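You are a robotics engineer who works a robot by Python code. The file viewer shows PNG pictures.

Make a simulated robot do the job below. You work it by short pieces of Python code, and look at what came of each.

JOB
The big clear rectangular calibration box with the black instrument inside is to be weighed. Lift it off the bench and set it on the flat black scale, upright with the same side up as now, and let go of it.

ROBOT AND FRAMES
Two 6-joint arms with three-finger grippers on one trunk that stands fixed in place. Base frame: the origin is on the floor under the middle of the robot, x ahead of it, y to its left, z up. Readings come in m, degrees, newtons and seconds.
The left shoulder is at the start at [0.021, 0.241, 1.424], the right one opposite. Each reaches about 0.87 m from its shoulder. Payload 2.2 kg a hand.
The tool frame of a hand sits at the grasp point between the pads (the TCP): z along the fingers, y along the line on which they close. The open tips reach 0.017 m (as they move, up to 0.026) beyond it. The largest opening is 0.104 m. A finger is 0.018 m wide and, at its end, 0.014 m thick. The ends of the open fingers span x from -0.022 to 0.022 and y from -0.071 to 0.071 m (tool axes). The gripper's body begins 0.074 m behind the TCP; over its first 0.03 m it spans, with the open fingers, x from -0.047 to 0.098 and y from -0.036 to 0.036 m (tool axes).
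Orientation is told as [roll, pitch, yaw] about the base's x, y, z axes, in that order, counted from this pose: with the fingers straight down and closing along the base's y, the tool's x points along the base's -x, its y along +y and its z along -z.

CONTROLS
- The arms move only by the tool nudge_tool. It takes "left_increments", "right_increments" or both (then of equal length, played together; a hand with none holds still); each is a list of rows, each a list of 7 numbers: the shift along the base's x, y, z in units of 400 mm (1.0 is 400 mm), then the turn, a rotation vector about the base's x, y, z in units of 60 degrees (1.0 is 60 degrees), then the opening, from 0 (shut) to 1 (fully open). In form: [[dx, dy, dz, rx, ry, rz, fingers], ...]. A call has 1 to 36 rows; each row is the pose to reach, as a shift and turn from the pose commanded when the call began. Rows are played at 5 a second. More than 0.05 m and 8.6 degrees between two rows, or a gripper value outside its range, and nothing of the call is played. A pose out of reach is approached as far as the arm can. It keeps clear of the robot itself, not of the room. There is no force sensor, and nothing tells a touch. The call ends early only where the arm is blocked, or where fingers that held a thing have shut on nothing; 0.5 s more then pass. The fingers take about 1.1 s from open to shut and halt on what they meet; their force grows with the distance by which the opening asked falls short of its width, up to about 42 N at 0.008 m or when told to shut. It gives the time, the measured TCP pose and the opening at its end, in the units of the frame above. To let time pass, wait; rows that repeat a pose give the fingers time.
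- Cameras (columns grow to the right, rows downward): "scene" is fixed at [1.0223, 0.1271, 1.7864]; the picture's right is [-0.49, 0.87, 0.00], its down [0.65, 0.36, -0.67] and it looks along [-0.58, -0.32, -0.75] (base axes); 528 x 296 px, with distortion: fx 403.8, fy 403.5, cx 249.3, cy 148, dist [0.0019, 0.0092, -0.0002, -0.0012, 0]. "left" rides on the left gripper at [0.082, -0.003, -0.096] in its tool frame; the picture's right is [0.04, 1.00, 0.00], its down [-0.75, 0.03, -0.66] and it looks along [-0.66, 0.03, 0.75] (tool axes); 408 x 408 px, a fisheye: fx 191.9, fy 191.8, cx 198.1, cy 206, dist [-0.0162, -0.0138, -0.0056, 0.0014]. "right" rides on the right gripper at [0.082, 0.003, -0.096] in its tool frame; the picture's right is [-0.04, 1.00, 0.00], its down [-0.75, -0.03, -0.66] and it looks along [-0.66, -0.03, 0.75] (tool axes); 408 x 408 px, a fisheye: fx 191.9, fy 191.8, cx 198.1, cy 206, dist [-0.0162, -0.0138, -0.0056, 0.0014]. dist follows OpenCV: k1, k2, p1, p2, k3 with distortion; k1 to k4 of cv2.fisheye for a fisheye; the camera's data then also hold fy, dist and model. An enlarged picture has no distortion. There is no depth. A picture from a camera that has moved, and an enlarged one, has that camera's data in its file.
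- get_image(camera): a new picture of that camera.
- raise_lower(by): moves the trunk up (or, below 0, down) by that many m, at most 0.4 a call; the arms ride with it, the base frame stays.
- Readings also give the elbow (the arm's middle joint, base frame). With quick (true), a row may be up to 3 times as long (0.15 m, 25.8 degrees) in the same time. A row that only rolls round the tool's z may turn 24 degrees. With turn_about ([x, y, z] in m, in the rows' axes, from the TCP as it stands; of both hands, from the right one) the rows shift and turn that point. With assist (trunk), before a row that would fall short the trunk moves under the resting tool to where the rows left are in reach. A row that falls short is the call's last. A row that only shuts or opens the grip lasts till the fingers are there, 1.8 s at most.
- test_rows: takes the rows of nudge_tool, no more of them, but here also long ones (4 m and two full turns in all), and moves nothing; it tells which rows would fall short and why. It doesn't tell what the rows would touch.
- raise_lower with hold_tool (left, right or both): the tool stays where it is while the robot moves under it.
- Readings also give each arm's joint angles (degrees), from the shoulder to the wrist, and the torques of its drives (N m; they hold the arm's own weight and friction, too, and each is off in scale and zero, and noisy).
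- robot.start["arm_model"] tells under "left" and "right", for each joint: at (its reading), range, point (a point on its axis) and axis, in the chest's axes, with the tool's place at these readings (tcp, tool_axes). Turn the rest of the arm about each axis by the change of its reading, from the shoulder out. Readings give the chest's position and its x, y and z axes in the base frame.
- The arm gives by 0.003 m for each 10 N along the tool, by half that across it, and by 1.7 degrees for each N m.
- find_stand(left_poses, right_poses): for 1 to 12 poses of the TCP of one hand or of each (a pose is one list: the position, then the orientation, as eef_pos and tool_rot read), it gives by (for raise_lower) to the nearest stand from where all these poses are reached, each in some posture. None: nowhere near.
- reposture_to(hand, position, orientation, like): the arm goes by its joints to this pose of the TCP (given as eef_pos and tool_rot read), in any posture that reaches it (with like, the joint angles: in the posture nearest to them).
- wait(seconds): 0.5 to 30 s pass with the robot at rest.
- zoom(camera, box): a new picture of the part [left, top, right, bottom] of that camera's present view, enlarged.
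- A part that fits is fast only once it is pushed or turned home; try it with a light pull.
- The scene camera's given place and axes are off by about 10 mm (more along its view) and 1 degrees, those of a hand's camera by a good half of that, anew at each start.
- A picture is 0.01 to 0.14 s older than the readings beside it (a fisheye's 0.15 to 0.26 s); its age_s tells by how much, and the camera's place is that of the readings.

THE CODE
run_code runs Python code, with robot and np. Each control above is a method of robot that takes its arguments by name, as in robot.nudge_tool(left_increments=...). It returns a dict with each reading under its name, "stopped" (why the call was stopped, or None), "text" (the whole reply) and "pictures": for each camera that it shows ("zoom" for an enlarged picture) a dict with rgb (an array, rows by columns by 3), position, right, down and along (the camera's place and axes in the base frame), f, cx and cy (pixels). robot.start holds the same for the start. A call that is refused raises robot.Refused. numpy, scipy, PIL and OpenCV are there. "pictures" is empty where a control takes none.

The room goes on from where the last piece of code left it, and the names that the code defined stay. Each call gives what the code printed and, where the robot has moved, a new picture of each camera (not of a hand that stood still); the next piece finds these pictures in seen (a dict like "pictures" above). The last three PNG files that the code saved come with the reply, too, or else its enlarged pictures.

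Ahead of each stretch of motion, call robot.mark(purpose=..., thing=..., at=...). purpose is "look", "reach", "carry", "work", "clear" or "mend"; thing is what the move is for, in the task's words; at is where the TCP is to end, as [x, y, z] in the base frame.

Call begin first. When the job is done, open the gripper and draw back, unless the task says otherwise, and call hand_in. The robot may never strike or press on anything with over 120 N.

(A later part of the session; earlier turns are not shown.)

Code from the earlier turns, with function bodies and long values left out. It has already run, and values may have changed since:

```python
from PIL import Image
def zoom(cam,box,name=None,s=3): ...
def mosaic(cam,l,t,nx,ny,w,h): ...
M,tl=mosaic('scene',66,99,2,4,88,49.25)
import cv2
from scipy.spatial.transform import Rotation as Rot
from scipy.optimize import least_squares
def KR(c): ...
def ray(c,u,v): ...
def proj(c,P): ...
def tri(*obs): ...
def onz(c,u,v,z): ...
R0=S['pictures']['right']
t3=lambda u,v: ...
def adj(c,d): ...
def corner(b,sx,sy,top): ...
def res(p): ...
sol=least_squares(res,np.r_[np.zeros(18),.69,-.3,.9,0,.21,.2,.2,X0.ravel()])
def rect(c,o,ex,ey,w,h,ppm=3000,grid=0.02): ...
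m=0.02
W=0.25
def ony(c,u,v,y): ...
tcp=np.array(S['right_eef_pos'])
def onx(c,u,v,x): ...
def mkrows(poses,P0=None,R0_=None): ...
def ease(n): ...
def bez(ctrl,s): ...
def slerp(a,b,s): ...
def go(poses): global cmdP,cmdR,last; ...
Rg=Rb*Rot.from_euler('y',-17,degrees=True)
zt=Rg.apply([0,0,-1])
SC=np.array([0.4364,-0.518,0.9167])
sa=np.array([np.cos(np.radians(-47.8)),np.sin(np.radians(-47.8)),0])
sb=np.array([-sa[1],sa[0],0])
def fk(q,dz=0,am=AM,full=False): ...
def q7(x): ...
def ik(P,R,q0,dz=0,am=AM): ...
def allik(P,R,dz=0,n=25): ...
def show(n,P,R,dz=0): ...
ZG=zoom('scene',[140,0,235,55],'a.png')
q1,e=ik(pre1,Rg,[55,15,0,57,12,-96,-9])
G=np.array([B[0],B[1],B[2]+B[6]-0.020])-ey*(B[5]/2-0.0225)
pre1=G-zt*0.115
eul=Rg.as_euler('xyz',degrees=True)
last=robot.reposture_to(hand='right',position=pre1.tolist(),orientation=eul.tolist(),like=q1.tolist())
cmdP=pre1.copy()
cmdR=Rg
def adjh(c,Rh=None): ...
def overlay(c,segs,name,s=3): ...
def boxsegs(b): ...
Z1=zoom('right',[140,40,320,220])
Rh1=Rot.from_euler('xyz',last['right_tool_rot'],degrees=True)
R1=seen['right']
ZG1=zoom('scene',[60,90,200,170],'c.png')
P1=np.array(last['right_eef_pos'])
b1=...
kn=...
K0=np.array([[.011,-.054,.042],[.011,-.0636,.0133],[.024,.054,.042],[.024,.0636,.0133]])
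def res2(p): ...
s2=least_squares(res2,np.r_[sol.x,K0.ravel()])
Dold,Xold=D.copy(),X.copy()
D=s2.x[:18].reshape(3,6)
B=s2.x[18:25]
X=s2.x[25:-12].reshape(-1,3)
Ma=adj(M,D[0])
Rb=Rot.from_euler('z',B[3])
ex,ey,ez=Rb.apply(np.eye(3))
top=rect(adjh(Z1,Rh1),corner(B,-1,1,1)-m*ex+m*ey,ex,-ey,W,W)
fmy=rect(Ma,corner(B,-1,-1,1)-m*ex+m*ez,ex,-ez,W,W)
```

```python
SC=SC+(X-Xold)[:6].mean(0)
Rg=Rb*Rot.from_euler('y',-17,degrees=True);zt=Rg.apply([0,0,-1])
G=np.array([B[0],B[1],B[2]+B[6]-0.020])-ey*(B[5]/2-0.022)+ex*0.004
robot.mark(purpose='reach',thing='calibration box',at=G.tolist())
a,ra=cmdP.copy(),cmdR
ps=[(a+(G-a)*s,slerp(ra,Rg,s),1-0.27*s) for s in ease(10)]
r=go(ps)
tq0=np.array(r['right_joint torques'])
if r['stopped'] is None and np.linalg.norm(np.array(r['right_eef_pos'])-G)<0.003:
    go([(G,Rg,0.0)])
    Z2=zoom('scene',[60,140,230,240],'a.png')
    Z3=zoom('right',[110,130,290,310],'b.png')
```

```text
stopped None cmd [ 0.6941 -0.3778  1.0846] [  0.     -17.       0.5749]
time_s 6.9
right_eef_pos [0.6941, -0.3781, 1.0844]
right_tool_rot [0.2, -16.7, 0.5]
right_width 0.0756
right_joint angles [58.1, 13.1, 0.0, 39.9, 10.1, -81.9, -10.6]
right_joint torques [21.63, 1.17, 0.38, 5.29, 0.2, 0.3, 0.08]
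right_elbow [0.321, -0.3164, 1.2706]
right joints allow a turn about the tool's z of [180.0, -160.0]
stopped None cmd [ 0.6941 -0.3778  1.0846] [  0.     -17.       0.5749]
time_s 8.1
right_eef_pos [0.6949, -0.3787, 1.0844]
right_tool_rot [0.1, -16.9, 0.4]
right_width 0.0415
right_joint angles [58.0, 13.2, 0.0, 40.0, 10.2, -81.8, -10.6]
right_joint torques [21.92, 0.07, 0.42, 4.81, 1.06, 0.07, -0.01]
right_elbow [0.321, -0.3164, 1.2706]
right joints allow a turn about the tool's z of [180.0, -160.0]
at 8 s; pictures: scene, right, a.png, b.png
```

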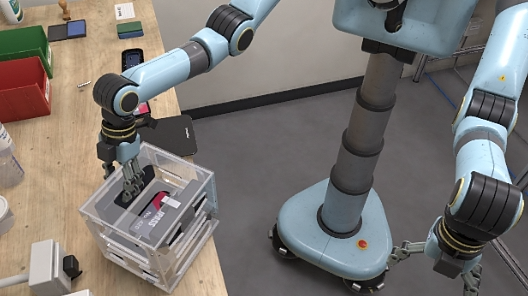

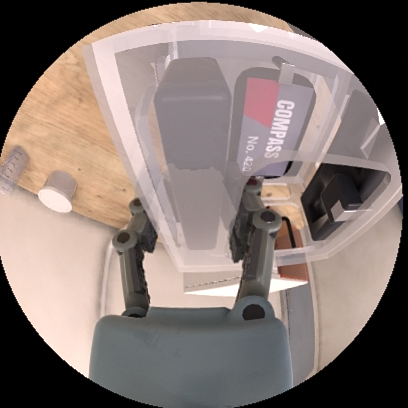

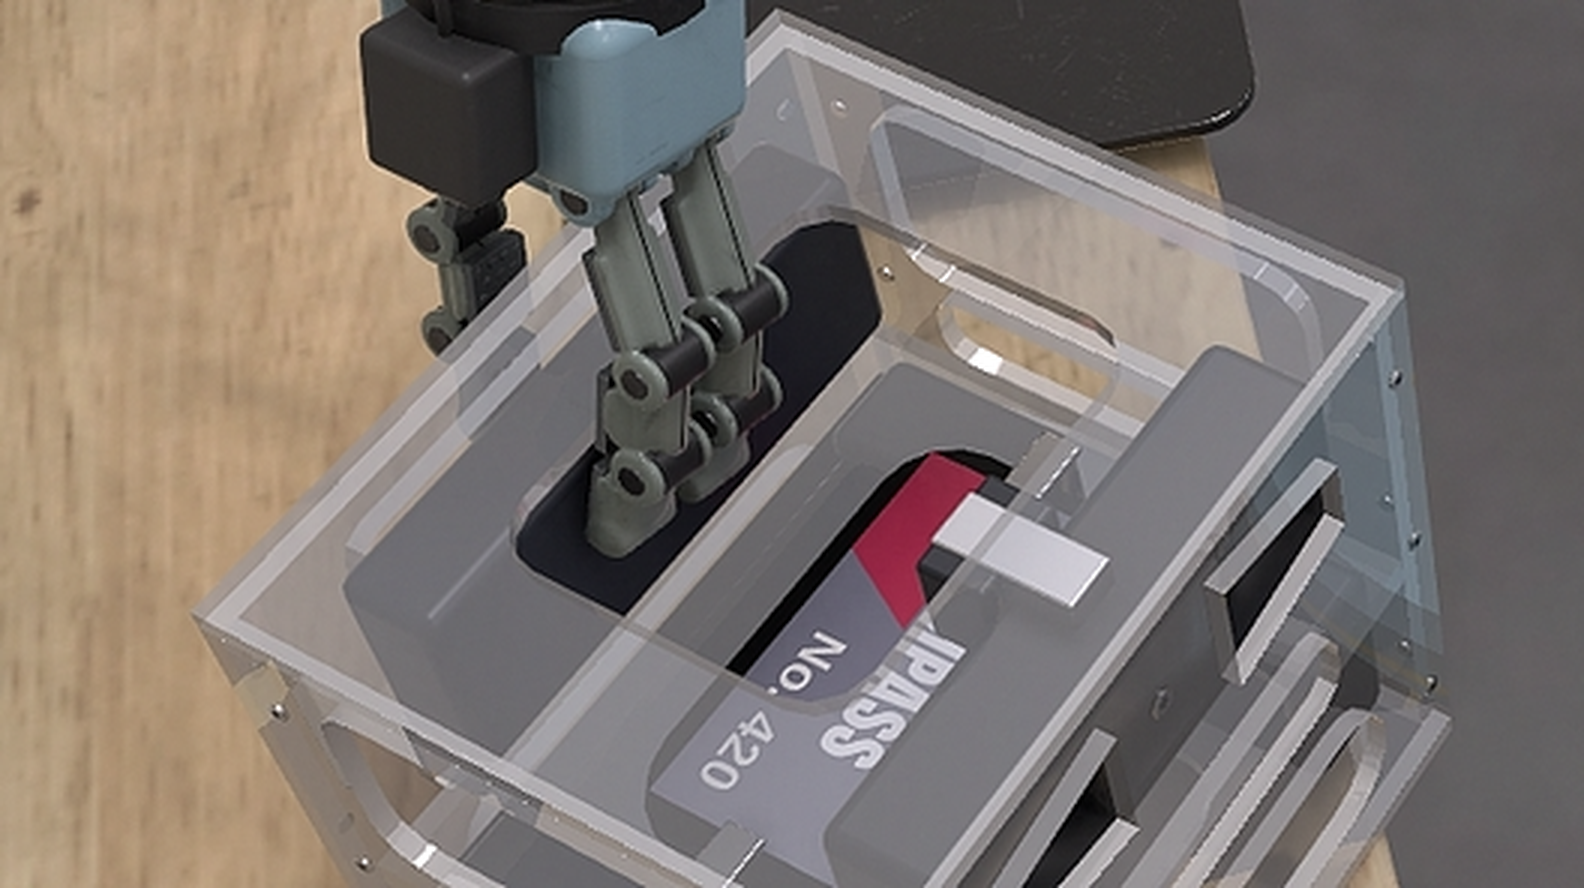

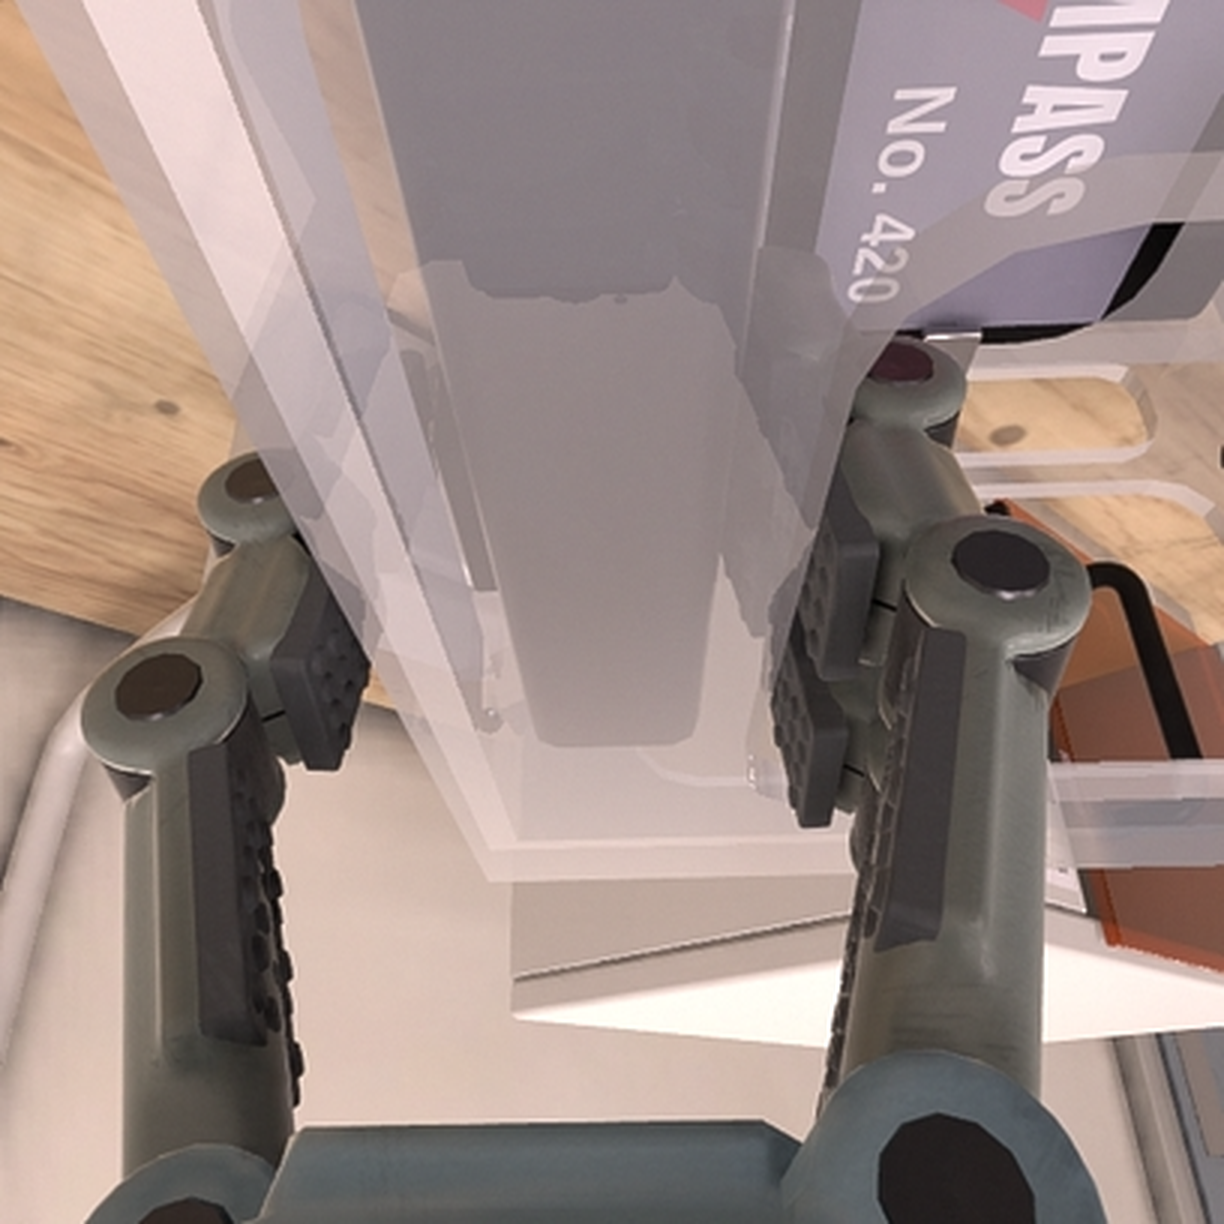

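```python
C=SC-0.026*sa+0.011*sb
dR=Rot.from_euler('z',np.radians(42.2)-B[3]);Pl=C+dR.apply(G-B[:3])
robot.mark(purpose='carry',thing='calibration box',at=Pl.tolist())
r=go([(G+[0,0,0.05*s],Rg,0.0) for s in ease(8)])
Z4=zoom('scene',[40,110,240,296],'a.png')
Z5=zoom('right',[110,130,290,310],'b.png')
Bl=B.copy();Bl[2]+=0.05
overlay(adj(Z4,D[0]),boxsegs(Bl),'a.png')
```

```text
stopped stopped in row 8 (right hand): the held thing left the tool; the commanded pose is now the measured one cmd [ 0.6941 -0.3778  1.1346] [  0.     -17.       0.5749]
time_s 10.8
right_eef_pos [0.6938, -0.377, 1.1364]
right_tool_rot [0.3, -17.1, 0.4]
right_width 0.0003
right_joint angles [59.5, 13.5, 0.0, 46.3, 10.4, -89.3, -9.7]
right_joint torques [22.24, 1.21, 0.14, 5.01, 0.17, 0.44, 0.04]
right_elbow [0.3203, -0.3222, 1.2827]
right joints allow a turn about the tool's z of [180.0, -160.0]
at 11 s; pictures: scene, right, b.png, a.png
```

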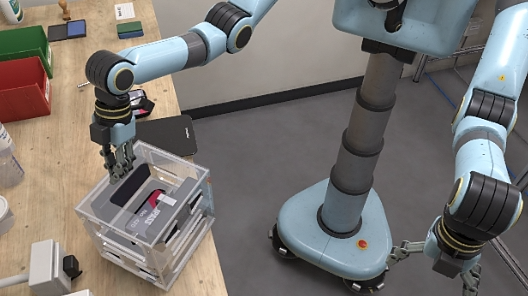

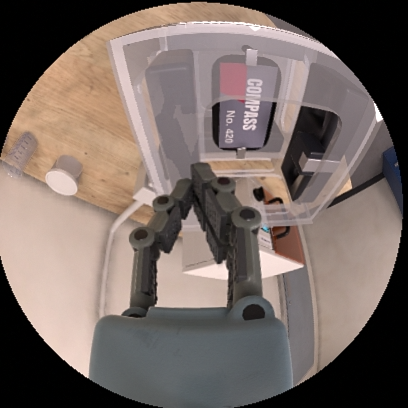

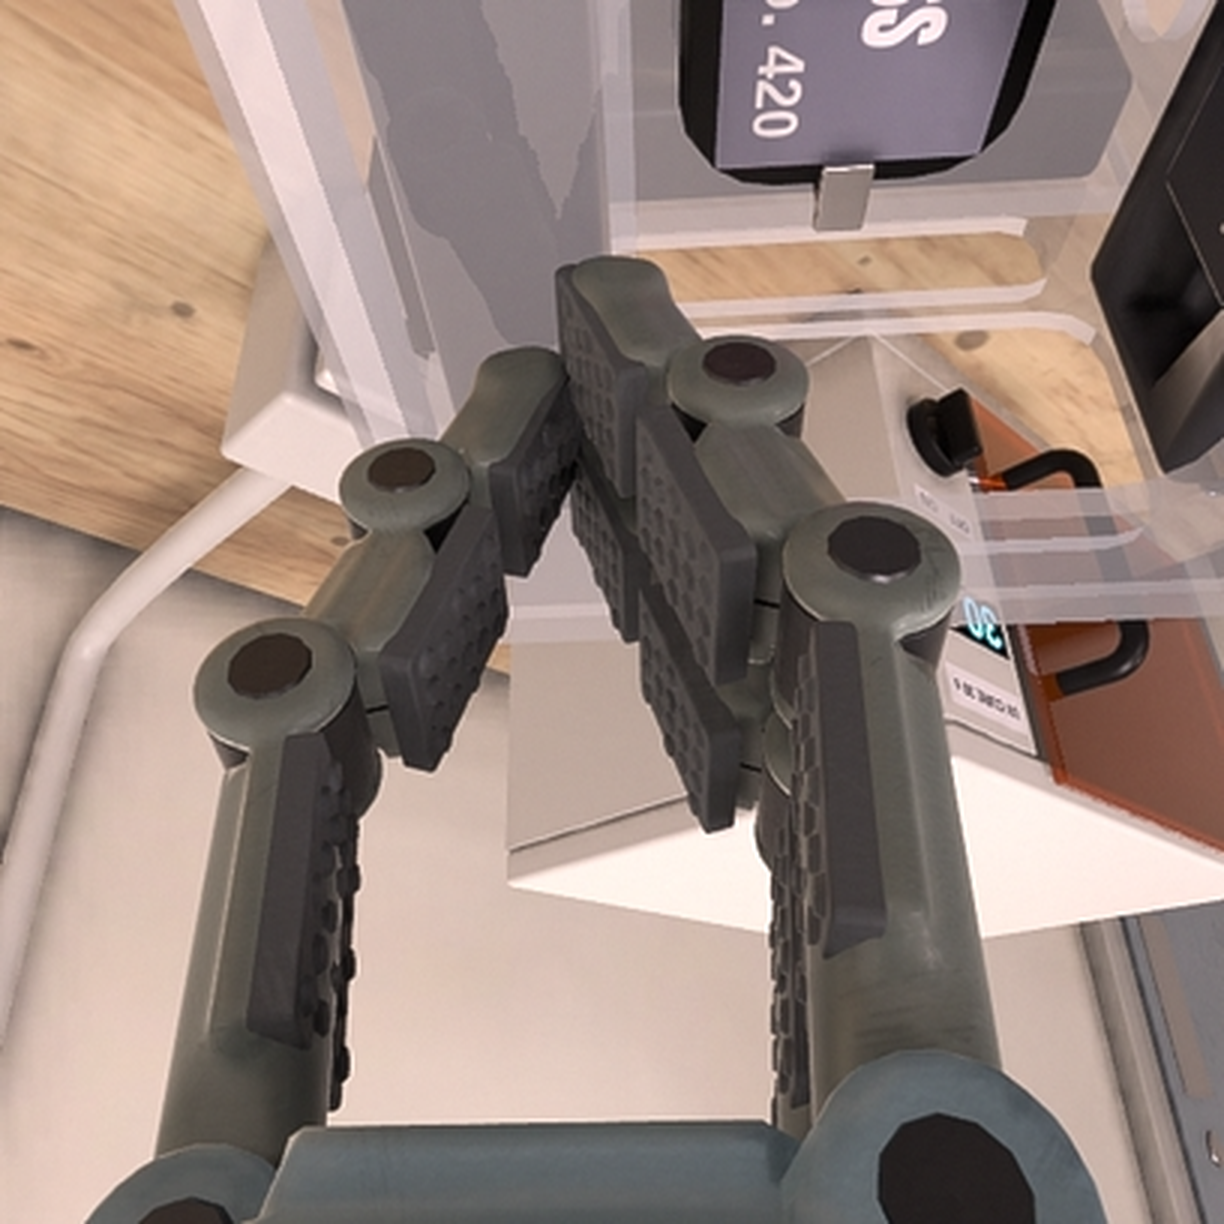

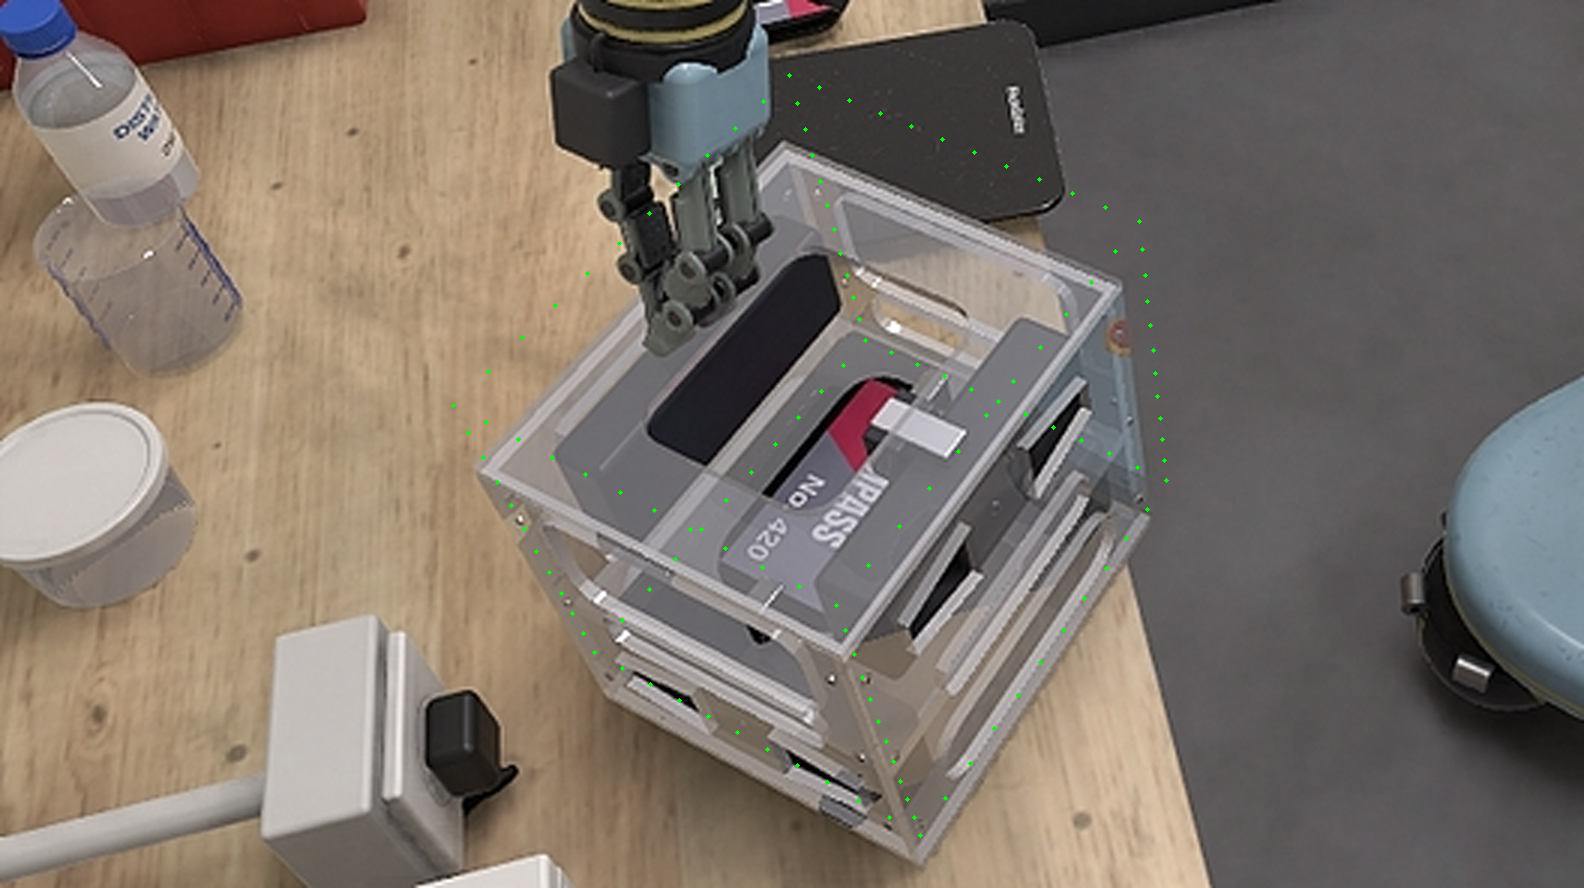

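```python
cmdP=np.array(last['right_eef_pos']);cmdR=Rot.from_euler('xyz',last['right_tool_rot'],degrees=True)
def pose_fit(obs,b0,flat=False):
    # obs: (corner, cam, uv, sigma); returns bottom-centre and rotation
    loc=lambda s:np.array([s[0]*B[4]/2,s[1]*B[5]/2,s[2]*B[6]])
    def f(p):
        R=Rot.from_euler('xyz',p[3:],degrees=True)
        r=np.concatenate([(proj(c,p[:3]+R.apply(loc(s)))[0]-uv)/sg for s,c,uv,sg in obs])
        return np.r_[r,(p[2]-b0[2])*1e4,p[3]*100,p[4]*100] if flat else r
    s=least_squares(f,b0);return s.x,s.fun.round(1)
Z4a=adj(Z4,D[0]);Z5a=adjh(Z5);R5a=adjh(seen['right'])
ob=[((-1,-1,1),Z4a,t3(786,142),1),((1,-1,1),Z4a,t3(476,469),1),((1,1,1),Z4a,t3(845,660),1),((-1,1,1),Z4a,t3(1122,284),1),((-1,1,0),Z4a,t3(1150,517),1),((1,1,0),Z4a,t3(921,866),1)]
pb,f=pose_fit(ob,np.r_[B[:3],0,0,0],True);print(pb,f,B)
print(pose_fit(ob,np.r_[B[:3],0,0,0]))
def knuck(c,P,R,uv,x):
    o,d=ray(c,*t3(*uv));o=R.inv().apply(o-P);d=R.inv().apply(d);return (o+d*(x-o[0])/d[0])[1:]*[1,-1]
R3=Rot.from_euler('xyz',[0.1,-16.9,0.4],degrees=True);P3=np.array([0.6949,-0.3787,1.0844])
for nm,c,P,R,uvs in [('held',adjh(Z3,R3),P3,R3,[(158,685),(254,480),(1000,560),(895,360),(945,1185)]),('shut',Z5a,cmdP,cmdR,[(270,663),(402,467),(874,543),(739,362),(945,1185)])]:
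    k=[knuck(c,P,R,uv,x) for uv,x in zip(uvs,[-.0107,-.0107,-.0238,-.0238,-.027])]
    print(nm,np.array(k),np.degrees(np.arctan2(*(k[1]-k[0]))),np.degrees(np.arctan2(*(k[3]-k[2]))))
for uv in [(558,268),(618,378),(640,415),(718,555),(797,625),(835,905)]: print(knuck(Z5a,cmdP,cmdR,uv,-.022))
ZZ=zoom('scene',[80,60,200,190],'a.png')
ZZ2=zoom('scene',[370,190,528,296],'b.png')
```

```text
[ 0.6897 -0.316   0.9028 -0.0004  0.0002  1.6762] [-0.1 -0.1 -0.9  0.3 -0.5 -0.8  0.5 -1.1  0.7  1.   0.5  0.6 -0.  -0.   0. ] [ 0.6893 -0.3048  0.9028  0.01    0.2116  0.1902  0.2018]
(array([ 0.6874, -0.3193,  0.8994, -0.5563,  0.3309,  1.6058]), array([ 0.1, -0. , -0.2,  0.4, -0.2, -0.1,  0.4, -0.3, -0.2,  0.4, -0. , -0.5]))
held [[-0.0388 -0.0339]
 [-0.037  -0.0035]
 [ 0.0378 -0.0337]
 [ 0.0356 -0.0026]
 [ 0.0205 -0.0809]] 3.310787473562777 -3.9308641343302586
shut [[-0.0277 -0.0297]
 [-0.0191 -0.0002]
 [ 0.0282 -0.0291]
 [ 0.0195 -0.0002]
 [ 0.0212 -0.0787]] 16.34908624679519 -16.626608211153933
[-0.0008  0.0255]
[0.0064 0.0002]
[ 0.0086 -0.0068]
[ 0.0148 -0.0282]
[ 0.0205 -0.0368]
[ 0.0194 -0.0613]
at 11 s; pictures: a.png, b.png
```

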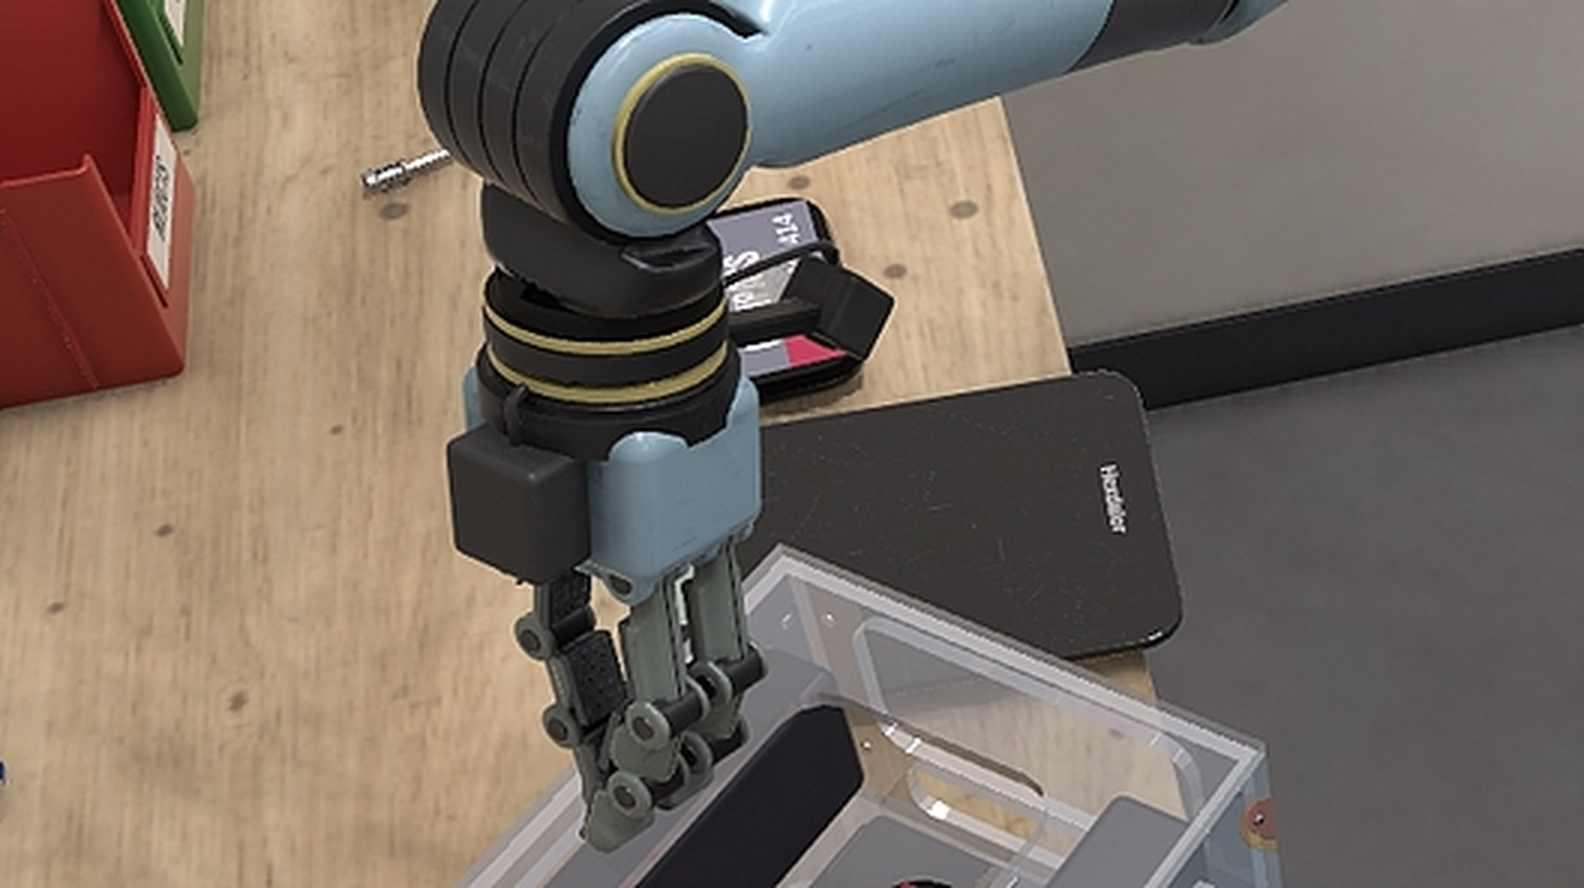

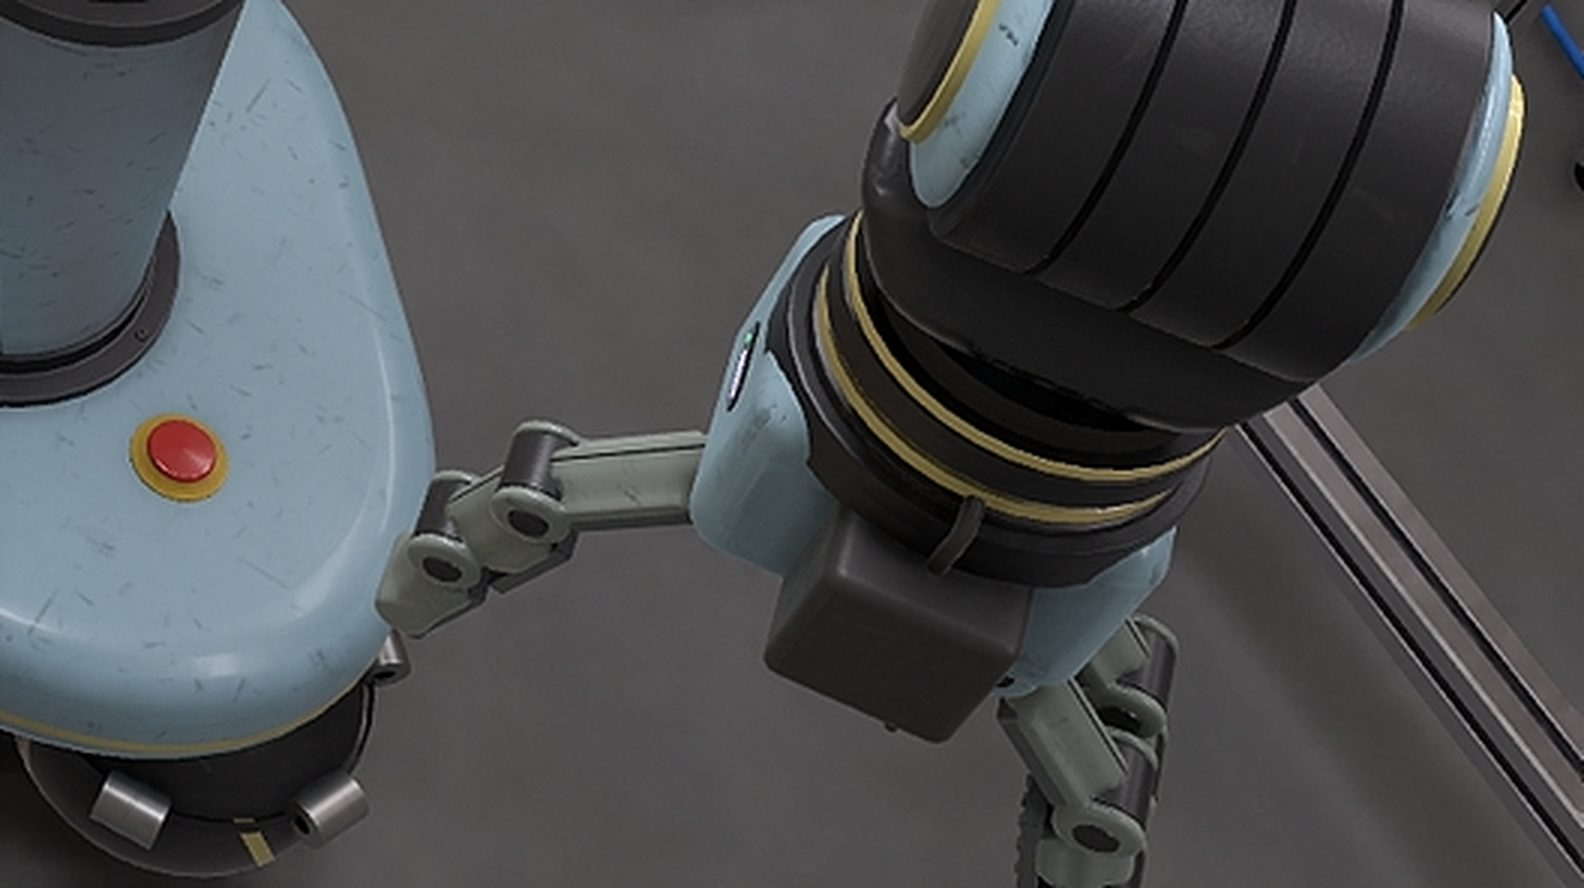

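```python
B[:2]=pb[:2];B[3]=np.radians(pb[5]);Rb=Rot.from_euler('z',B[3]);ex,ey,ez=Rb.apply(np.eye(3))
qn=np.array(last['right_joint angles'])
def grasp2(lam,zc=-0.035,side=0):
    R=Rb*Rot.from_euler('x',side,degrees=True)*Rot.from_euler('y',lam,degrees=True)*Rot.from_euler('z',-90,degrees=True)
    Cc=np.array([B[0],B[1],B[2]+B[6]-0.006])-ex*(B[4]/2-0.045)
    return Cc-R.apply([0,0,-1])*zc-R.apply([0,1,0])*0.025,R
for lam in (10,7,4):
    G2,R2=grasp2(lam)
    for dz in (0,0.03,0.05):
        q,e=ik(G2,R2,qn+[0,0,0,0,0,0,90],dz);print('lam',lam,'dz',dz,G2,q.round(0),round(e,4))
    for yaw,C in [(42.2,SC-0.026*sa+0.011*sb),(-47.8,SC-0.037*sa+0.003*sb)]:
        dR=Rot.from_euler('z',np.radians(yaw)-B[3]);Pl=C+dR.apply(G2-B[:3])
        for dz in (0,0.06,0.12):
            for up in (0,0.03):
                q2,e=ik(Pl+[0,0,up],dR*R2,q,dz);print('    yaw',yaw,'dz',dz,'up',up,q2.round(0),round(e,4))
```

```text
lam 10 dz 0 [ 0.5982 -0.3186  1.0685] [  56.    7.    0.   43.    3. -109.   82.] 0.0
lam 10 dz 0.03 [ 0.5982 -0.3186  1.0685] [  56.    7.    0.   37.    3. -103.   82.] 0.0
lam 10 dz 0.05 [ 0.5982 -0.3186  1.0685] [ 57.   7.   0.  33.   3. -99.  82.] 0.0
    yaw 42.2 dz 0 up 0 [   8.   58.    0.   97.   53. -109.   52.] 0.0
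    yaw 42.2 dz 0 up 0.03 [   9.   61.    0.   99.   57. -111.   54.] 0.0
    yaw 42.2 dz 0.06 up 0 [   6.   52.    0.   92.   45. -104.   48.] 0.0
    yaw 42.2 dz 0.06 up 0.03 [   6.   55.    0.   95.   49. -107.   50.] 0.0
    yaw 42.2 dz 0.12 up 0 [  6.  45.   0.  85.  38. -99.  44.] 0.0
    yaw 42.2 dz 0.12 up 0.03 [   5.   48.    0.   89.   41. -102.   46.] 0.0
    yaw -47.8 dz 0 up 0 [   7.   50.    0.  109.   63. -113.  157.] 0.0
    yaw -47.8 dz 0 up 0.03 [   9.   53.    0.  111.   68. -115.  160.] 0.0009
    yaw -47.8 dz 0.06 up 0 [   4.   44.    0.  104.   54. -109.  150.] 0.0
    yaw -47.8 dz 0.06 up 0.03 [   5.   47.    0.  107.   59. -111.  154.] 0.0
    yaw -47.8 dz 0.12 up 0 [   2.   38.    0.   97.   46. -104.  144.] 0.0
    yaw -47.8 dz 0.12 up 0.03 [   3.   41.    0.  101.   50. -107.  147.] 0.0
lam 7 dz 0 [ 0.5999 -0.3186  1.0669] [  53.    8.    0.   48.    4. -108.   83.] 0.0
lam 7 dz 0.03 [ 0.5999 -0.3186  1.0669] [  53.    7.    0.   43.    4. -103.   83.] 0.0
lam 7 dz 0.05 [ 0.5999 -0.3186  1.0669] [  53.    7.    0.   40.    4. -100.   83.] 0.0
    yaw 42.2 dz 0 up 0 [   5.   61.    0.   97.   58. -104.   54.] 0.0
    yaw 42.2 dz 0 up 0.03 [   7.   65.    0.   99.   62. -106.   55.] 0.0
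    yaw 42.2 dz 0.06 up 0 [   4.   54.    0.   92.   49. -100.   49.] 0.0
    yaw 42.2 dz 0.06 up 0.03 [   4.   58.    0.   95.   54. -102.   51.] 0.0
    yaw 42.2 dz 0.12 up 0 [  4.  47.   0.  85.  42. -95.  44.] 0.0
    yaw 42.2 dz 0.12 up 0.03 [  4.  50.   0.  89.  45. -98.  47.] 0.0
    yaw -47.8 dz 0 up 0 [   6.   50.    0.  111.   61. -112.  157.] 0.0
    yaw -47.8 dz 0 up 0.03 [   9.   53.    0.  113.   65. -114.  160.] 0.0
    yaw -47.8 dz 0.06 up 0 [   3.   44.    0.  106.   52. -107.  151.] 0.0
    yaw -47.8 dz 0.06 up 0.03 [   4.   47.    0.  109.   56. -110.  154.] 0.0
    yaw -47.8 dz 0.12 up 0 [   1.   38.    0.   99.   44. -102.  144.] 0.0
    yaw -47.8 dz 0.12 up 0.03 [   2.   41.    0.  103.   48. -105.  148.] 0.0
lam 4 dz 0 [ 0.6015 -0.3185  1.0654] [  51.    8.    0.   52.    5. -107.   83.] 0.0
lam 4 dz 0.03 [ 0.6015 -0.3185  1.0654] [  50.    8.    0.   48.    5. -103.   83.] 0.0
lam 4 dz 0.05 [ 0.6015 -0.3185  1.0654] [ 50.   8.   0.  45.   4. -99.  83.] 0.0
    yaw 42.2 dz 0 up 0 [  3.  64.   0.  98.  62. -99.  54.] 0.0
    yaw 42.2 dz 0 up 0.03 [   3.   68.    0.   99.   67. -100.   56.] 0.0
    yaw 42.2 dz 0.06 up 0 [  2.  56.   0.  93.  54. -96.  50.] 0.0
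    yaw 42.2 dz 0.06 up 0.03 [  2.  60.   0.  95.  58. -98.  52.] 0.0
    yaw 42.2 dz 0.12 up 0 [  2.  48.   0.  86.  46. -92.  44.] 0.0
    yaw 42.2 dz 0.12 up 0.03 [  2.  52.   0.  89.  49. -94.  47.] 0.0
    yaw -47.8 dz 0 up 0 [   5.   50.    0.  113.   58. -110.  158.] 0.0
    yaw -47.8 dz 0 up 0.03 [   7.   53.    0.  115.   63. -113.  160.] 0.0
    yaw -47.8 dz 0.06 up 0 [   2.   44.    0.  108.   49. -106.  151.] 0.0
    yaw -47.8 dz 0.06 up 0.03 [   3.   47.    0.  111.   54. -108.  155.] 0.0
    yaw -47.8 dz 0.12 up 0 [  -0.   38.    0.  101.   41. -101.  145.] 0.0
    yaw -47.8 dz 0.12 up 0.03 [   1.   41.    0.  105.   45. -103.  148.] 0.0
at 11 s; pictures: none, as the robot has not moved
```

```python
G2,R2=grasp2(10,zc=-0.036)
def path2(a,ra):
    z2=R2.apply([0,0,-1]);pre=G2-z2*0.075;n=25;ps=[]
    for i in range(1,n+1):
        t=i/n
        s=(1-np.cos(np.pi*min(1,i/18)))/2
        d=(1-np.cos(np.pi*np.clip((i-13)/12,0,1)))/2
        p=bez([a,np.r_[(a[:2]+3*pre[:2])/4,a[2]-0.005],pre],s)+z2*0.075*d
        ps.append((p,slerp(ra,R2,s),0.78*min(1,i/8)))
    return ps
q=qn.copy();bad=0
for p,r_,g in path2(cmdP+[0,0,.05],cmdR):
    q,e=ik(p,r_,q,0.05);bad=max(bad,e);print(p,q.round(0),round(e,4))
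if bad<1e-4:
    robot.mark(purpose='mend',thing='calibration box',at=G2.tolist())
    last=robot.raise_lower(by=0.05);print(last['text'])
    cmdP=np.array(last['right_eef_pos']);cmdR=Rot.from_euler('xyz',last['right_tool_rot'],degrees=True)
    ps=path2(cmdP,cmdR)
    print(robot.test_rows(right_increments=mkrows(ps))['text'])
```

```text
[ 0.6929 -0.3763  1.1863] [ 60.  14.   0.  46.  10. -89.  -9.] 0.0
[ 0.6901 -0.3744  1.1861] [ 59.  13.   0.  47.   9. -90.  -7.] 0.0
[ 0.6857 -0.3712  1.1856] [ 59.  13.   0.  48.   8. -92.  -3.] 0.0
[ 0.6799 -0.3671  1.1848] [ 58.  12.   0.  50.   7. -93.   2.] 0.0
[ 0.673  -0.3622  1.1835] [ 57.  11.   0.  51.   5. -96.   8.] 0.0
[ 0.6654 -0.3568  1.1817] [ 57.  10.   0.  52.   4. -98.  15.] 0.0
[ 0.6575 -0.3512  1.1793] [  57.   10.    0.   53.    2. -100.   22.] 0.0
[ 0.6496 -0.3456  1.1763] [  57.    9.    0.   53.    0. -102.   29.] 0.0
[ 0.6421 -0.3403  1.1726] [  57.    8.    0.   52.   -1. -104.   37.] 0.0
[ 0.6352 -0.3354  1.1685] [  57.    8.    0.   50.   -1. -106.   45.] 0.0
[ 0.6292 -0.3311  1.1639] [  58.    7.    0.   49.   -1. -107.   53.] 0.0
[ 0.624  -0.3274  1.1592] [  58.    7.    0.   47.   -1. -108.   60.] 0.0
[ 0.6198 -0.3245  1.1545] [  59.    7.    0.   44.   -0. -108.   66.] 0.0
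[ 0.6163 -0.3221  1.149 ] [  59.    7.    0.   42.    0. -108.   72.] 0.0
[ 0.6132 -0.3204  1.1416] [  60.    7.    0.   40.    1. -108.   76.] 0.0
[ 0.6105 -0.3192  1.1329] [  60.    7.    0.   39.    2. -107.   80.] 0.0
[ 0.6081 -0.3186  1.1235] [  59.    7.    0.   37.    2. -106.   82.] 0.0
[ 0.6063 -0.3184  1.114 ] [  59.    7.    0.   37.    2. -105.   82.] 0.0
[ 0.6046 -0.3185  1.1044] [  58.    7.    0.   36.    2. -104.   82.] 0.0
[ 0.6029 -0.3185  1.0949] [  58.    7.    0.   35.    2. -103.   82.] 0.0
[ 0.6013 -0.3186  1.086 ] [  57.    7.    0.   35.    3. -102.   82.] 0.0
[ 0.6    -0.3186  1.0783] [  57.    7.    0.   34.    3. -101.   82.] 0.0
[ 0.5989 -0.3186  1.0725] [  57.    7.    0.   33.    3. -100.   82.] 0.0
[ 0.5983 -0.3186  1.0688] [ 57.   7.   0.  33.   3. -99.  82.] 0.0
[ 0.5981 -0.3187  1.0675] [ 57.   7.   0.  33.   3. -99.  82.] 0.0
time_s: 11.3
left_eef_pos: [0.6142, 0.24, 1.1323]
left_tool_rot: [0.0, 0.2, 0.0]
left_width: 0.1042
left_joint angles: [53.1, 0.0, 0.0, 61.7, 0.0, -114.6, 0.0]
left_joint torques: [23.22, 0.85, 0.44, 7.19, -0.38, 0.01, 0.08]
left_elbow: [0.3132, 0.2429, 1.2433]
right_eef_pos: [0.694, -0.3779, 1.1359]
right_tool_rot: [0.2, -17.0, 0.6]
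right_width: 0.0003
right_joint angles: [59.5, 13.5, 0.0, 46.2, 10.3, -89.3, -9.8]
right_joint torques: [21.88, 1.48, 0.36, 5.35, 0.21, 0.33, 0.11]
right_elbow: [0.3257, -0.3228, 1.2795]
trunk travel left (down, up): [-0.616, 0.126]
chest position: [0.0005, 0.0003, 1.4239]
chest axes: [[1.0, -0.0001, -0.0039], [0.0001, 1.0, 0.0001], [0.0039, -0.0001, 1.0]]
stopped: the held thing left the tool; the commanded pose is now the measured one
every row is in reach
at 11 s; pictures: scene
```

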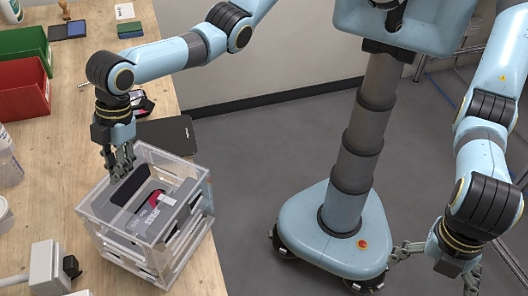

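```python
last=robot.raise_lower(by=0.05);print(last['text'])
cmdP=np.array(last['right_eef_pos']);cmdR=Rot.from_euler('xyz',last['right_tool_rot'],degrees=True)
ps=path2(cmdP,cmdR)
print(robot.test_rows(right_increments=mkrows(ps))['text'])
```

```text
time_s: 12.6
left_eef_pos: [0.6143, 0.2405, 1.1817]
left_tool_rot: [0.0, 0.2, 0.0]
left_width: 0.1042
left_joint angles: [53.0, -0.1, 0.0, 61.5, -0.1, -114.5, 0.0]
left_joint torques: [23.51, 0.44, 0.69, 7.85, -0.32, -0.16, 0.15]
left_elbow: [0.3127, 0.2411, 1.289]
right_eef_pos: [0.6938, -0.3768, 1.1848]
right_tool_rot: [0.2, -17.1, 0.6]
right_width: 0.0003
right_joint angles: [59.4, 13.5, 0.0, 45.9, 10.3, -89.1, -9.9]
right_joint torques: [22.64, 1.6, 0.45, 5.03, 0.15, 0.32, 0.07]
right_elbow: [0.322, -0.321, 1.3325]
trunk travel left (down, up): [-0.666, 0.076]
chest position: [0.0001, 0.0004, 1.474]
chest axes: [[1.0, 0.0, -0.002], [0.0, 1.0, 0.0001], [0.002, -0.0001, 1.0]]
every row is in reach
at 13 s; pictures: scene, right, left
```

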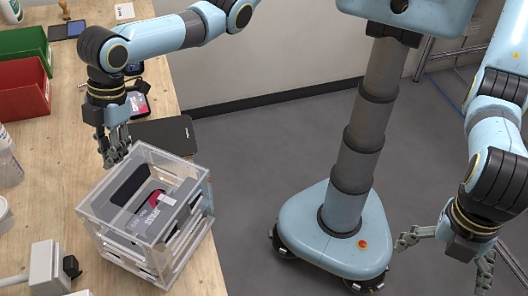

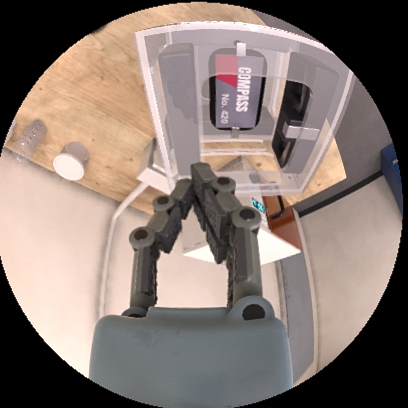

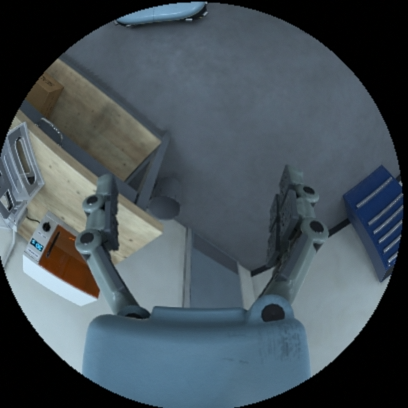

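```python
robot.mark(purpose='mend',thing='calibration box',at=G2.tolist())
r=go(ps);tq0=np.array(r['right_joint torques'])
Z6=zoom('right',[100,150,300,350]);overlay(adjh(Z6),boxsegs(B),'b.png')
Z7=zoom('scene',[125,120,235,200],'a.png')
```

```text
stopped None cmd [ 0.5981 -0.3187  1.0675] [-10.       0.     -88.3238]
time_s 17.8
right_eef_pos [0.5986, -0.3175, 1.0678]
right_tool_rot [-10.1, -0.1, -88.4]
right_width 0.0813
right_joint angles [56.0, 7.0, 0.0, 33.7, 2.5, -99.8, 82.5]
right_joint torques [21.31, 0.23, 0.65, 4.69, 0.09, -0.17, 0.04]
right_elbow [0.3212, -0.2827, 1.307]
right joints allow a turn about the tool's z of [90.0, -250.0]
at 18 s; pictures: scene, right, b.png, a.png
```

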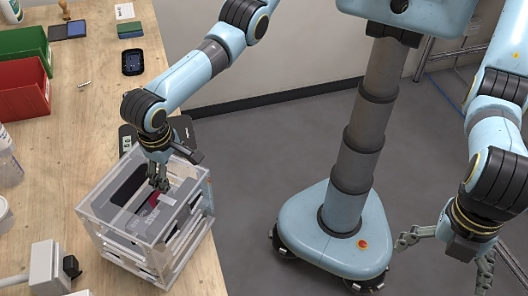

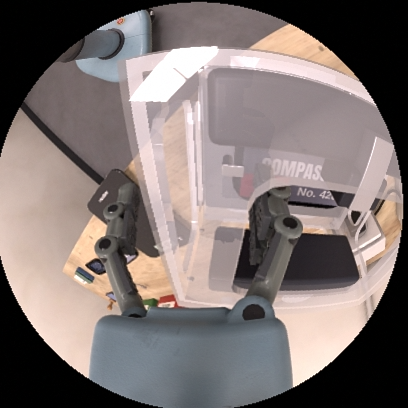

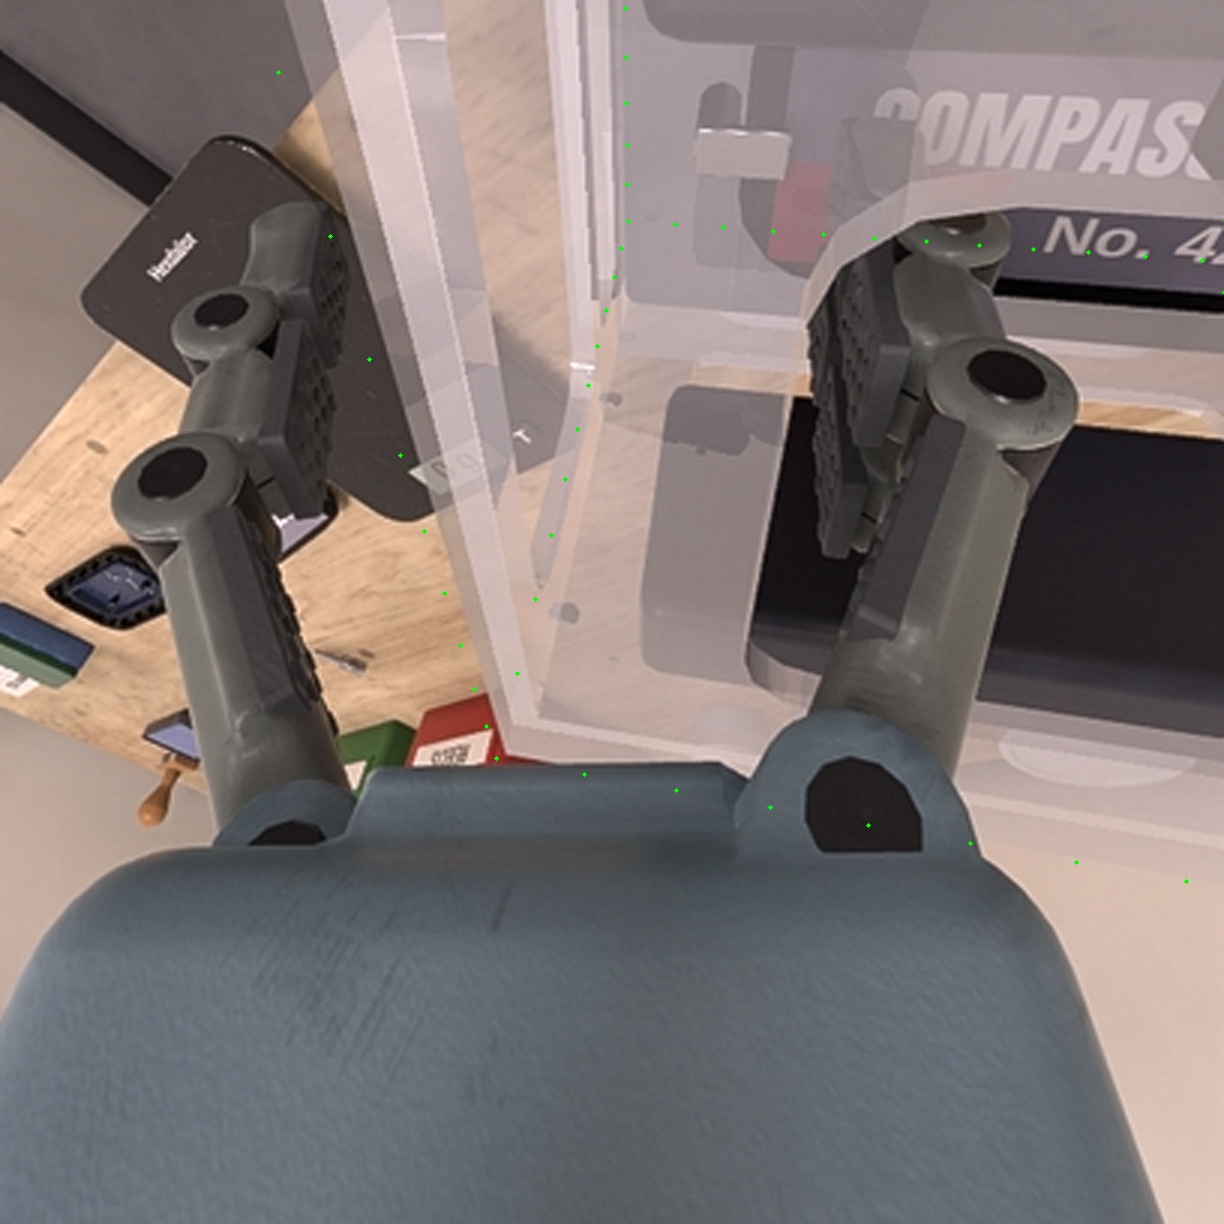

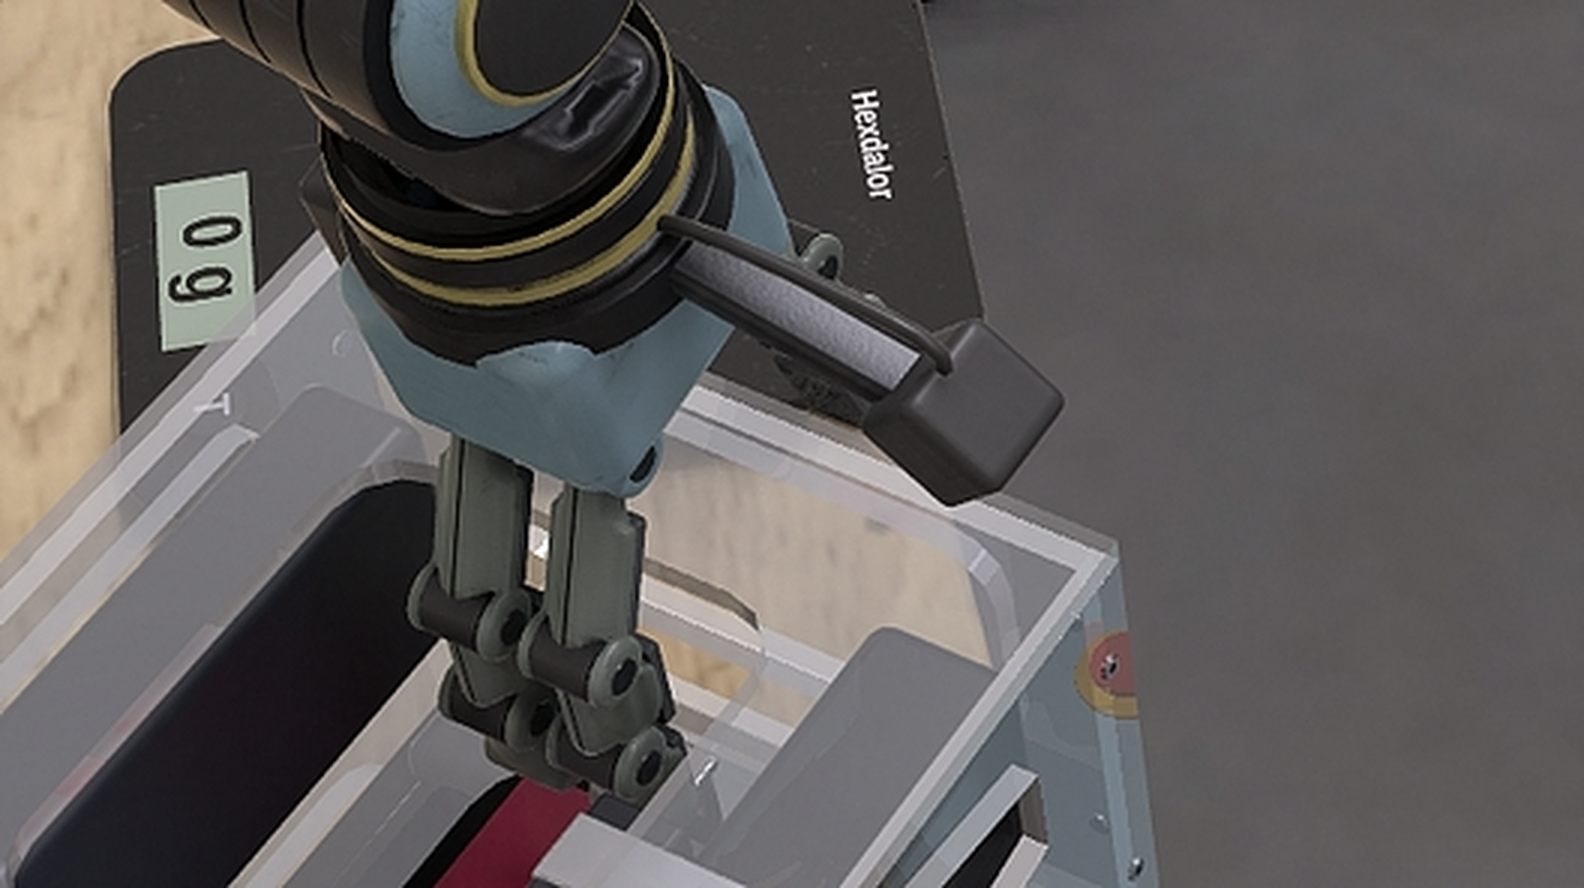

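```python
Pn=np.array(last['right_eef_pos']);Rn=Rot.from_euler('xyz',last['right_tool_rot'],degrees=True)
Z6a=adjh(Z6);Z7a=adj(Z7,D[0]);R6a=adjh(seen['right'])
print('top -x+y',tri((Z7a,*t3(1117,540)),(R6a,125.5,59.5)),corner(B,-1,1,1))
def plane(c,a,b):
    o,d1=ray(c,*t3(*a));_,d2=ray(c,*t3(*b));n=np.cross(d1,d2);n/=np.linalg.norm(n);return n,n@o
def edge(p1,p2):
    tx=Rn.apply([1,0,0]);P=np.linalg.solve([p1[0],p2[0],tx],[p1[1],p2[1],tx@Pn]);return P,Rn.inv().apply(P-Pn)[1:]*[1,-1]
print('A',edge(plane(Z6a,(285,0),(505,755)),plane(Z7a,(705,371),(1117,540))))
print('B',edge(plane(Z6a,(808,325),(745,660)),plane(Z7a,(645,556),(735,594))))
print('C',edge(plane(Z6a,(793,395),(750,640)),plane(Z7a,(645,574),(738,612))))
for uv in [(880,345),(963,420),(1007,373)]: print(knuck(Z6a,Pn,Rn,uv,-.022))
print('j2 by both',[Rn.inv().apply(x-Pn) if i==0 else x for i,x in enumerate(tri((Z6a,*t3(1007,373)),(Z7a,*t3(625,677))))])
```

```text
top -x+y (array([ 0.5858, -0.2231,  1.1072]), [0.0023, 0.0023]) [ 0.5812 -0.224   1.1046]
A (array([ 0.6178, -0.3168,  1.1552]), array([ 0.0036, -0.0894]))
B (array([ 0.6308, -0.3165,  1.1069]), array([ 0.0249, -0.0441]))
C (array([ 0.6316, -0.3165,  1.1016]), array([ 0.0265, -0.0391]))
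[ 0.0382 -0.031 ]
[ 0.0437 -0.0427]
[ 0.0509 -0.0361]
j2 by both [array([-0.0249,  0.048 ,  0.0401]), [0.001, 0.001]]
at 18 s; pictures: none, as the robot has not moved
```

```python
r=go([(G2,R2,0.0)]);tq1=np.array(r['right_joint torques'])
Z8=zoom('right',[100,150,300,350],'b.png')
Z9=zoom('scene',[40,110,240,296]);overlay(adj(Z9,D[0]),boxsegs(B),'a.png')
```

```text
stopped None cmd [ 0.5981 -0.3187  1.0675] [-10.       0.     -88.3238]
time_s 19.2
right_eef_pos [0.6009, -0.3188, 1.0679]
right_tool_rot [-10.3, 0.0, -88.4]
right_width 0.0183
right_joint angles [56.6, 7.0, 0.0, 32.5, 2.5, -99.4, 82.5]
right_joint torques [20.21, 0.02, 0.13, 3.6, 0.33, -0.93, -0.04]
right_elbow [0.3219, -0.2831, 1.3135]
right joints allow a turn about the tool's z of [90.0, -250.0]
at 19 s; pictures: scene, right, b.png, a.png
```

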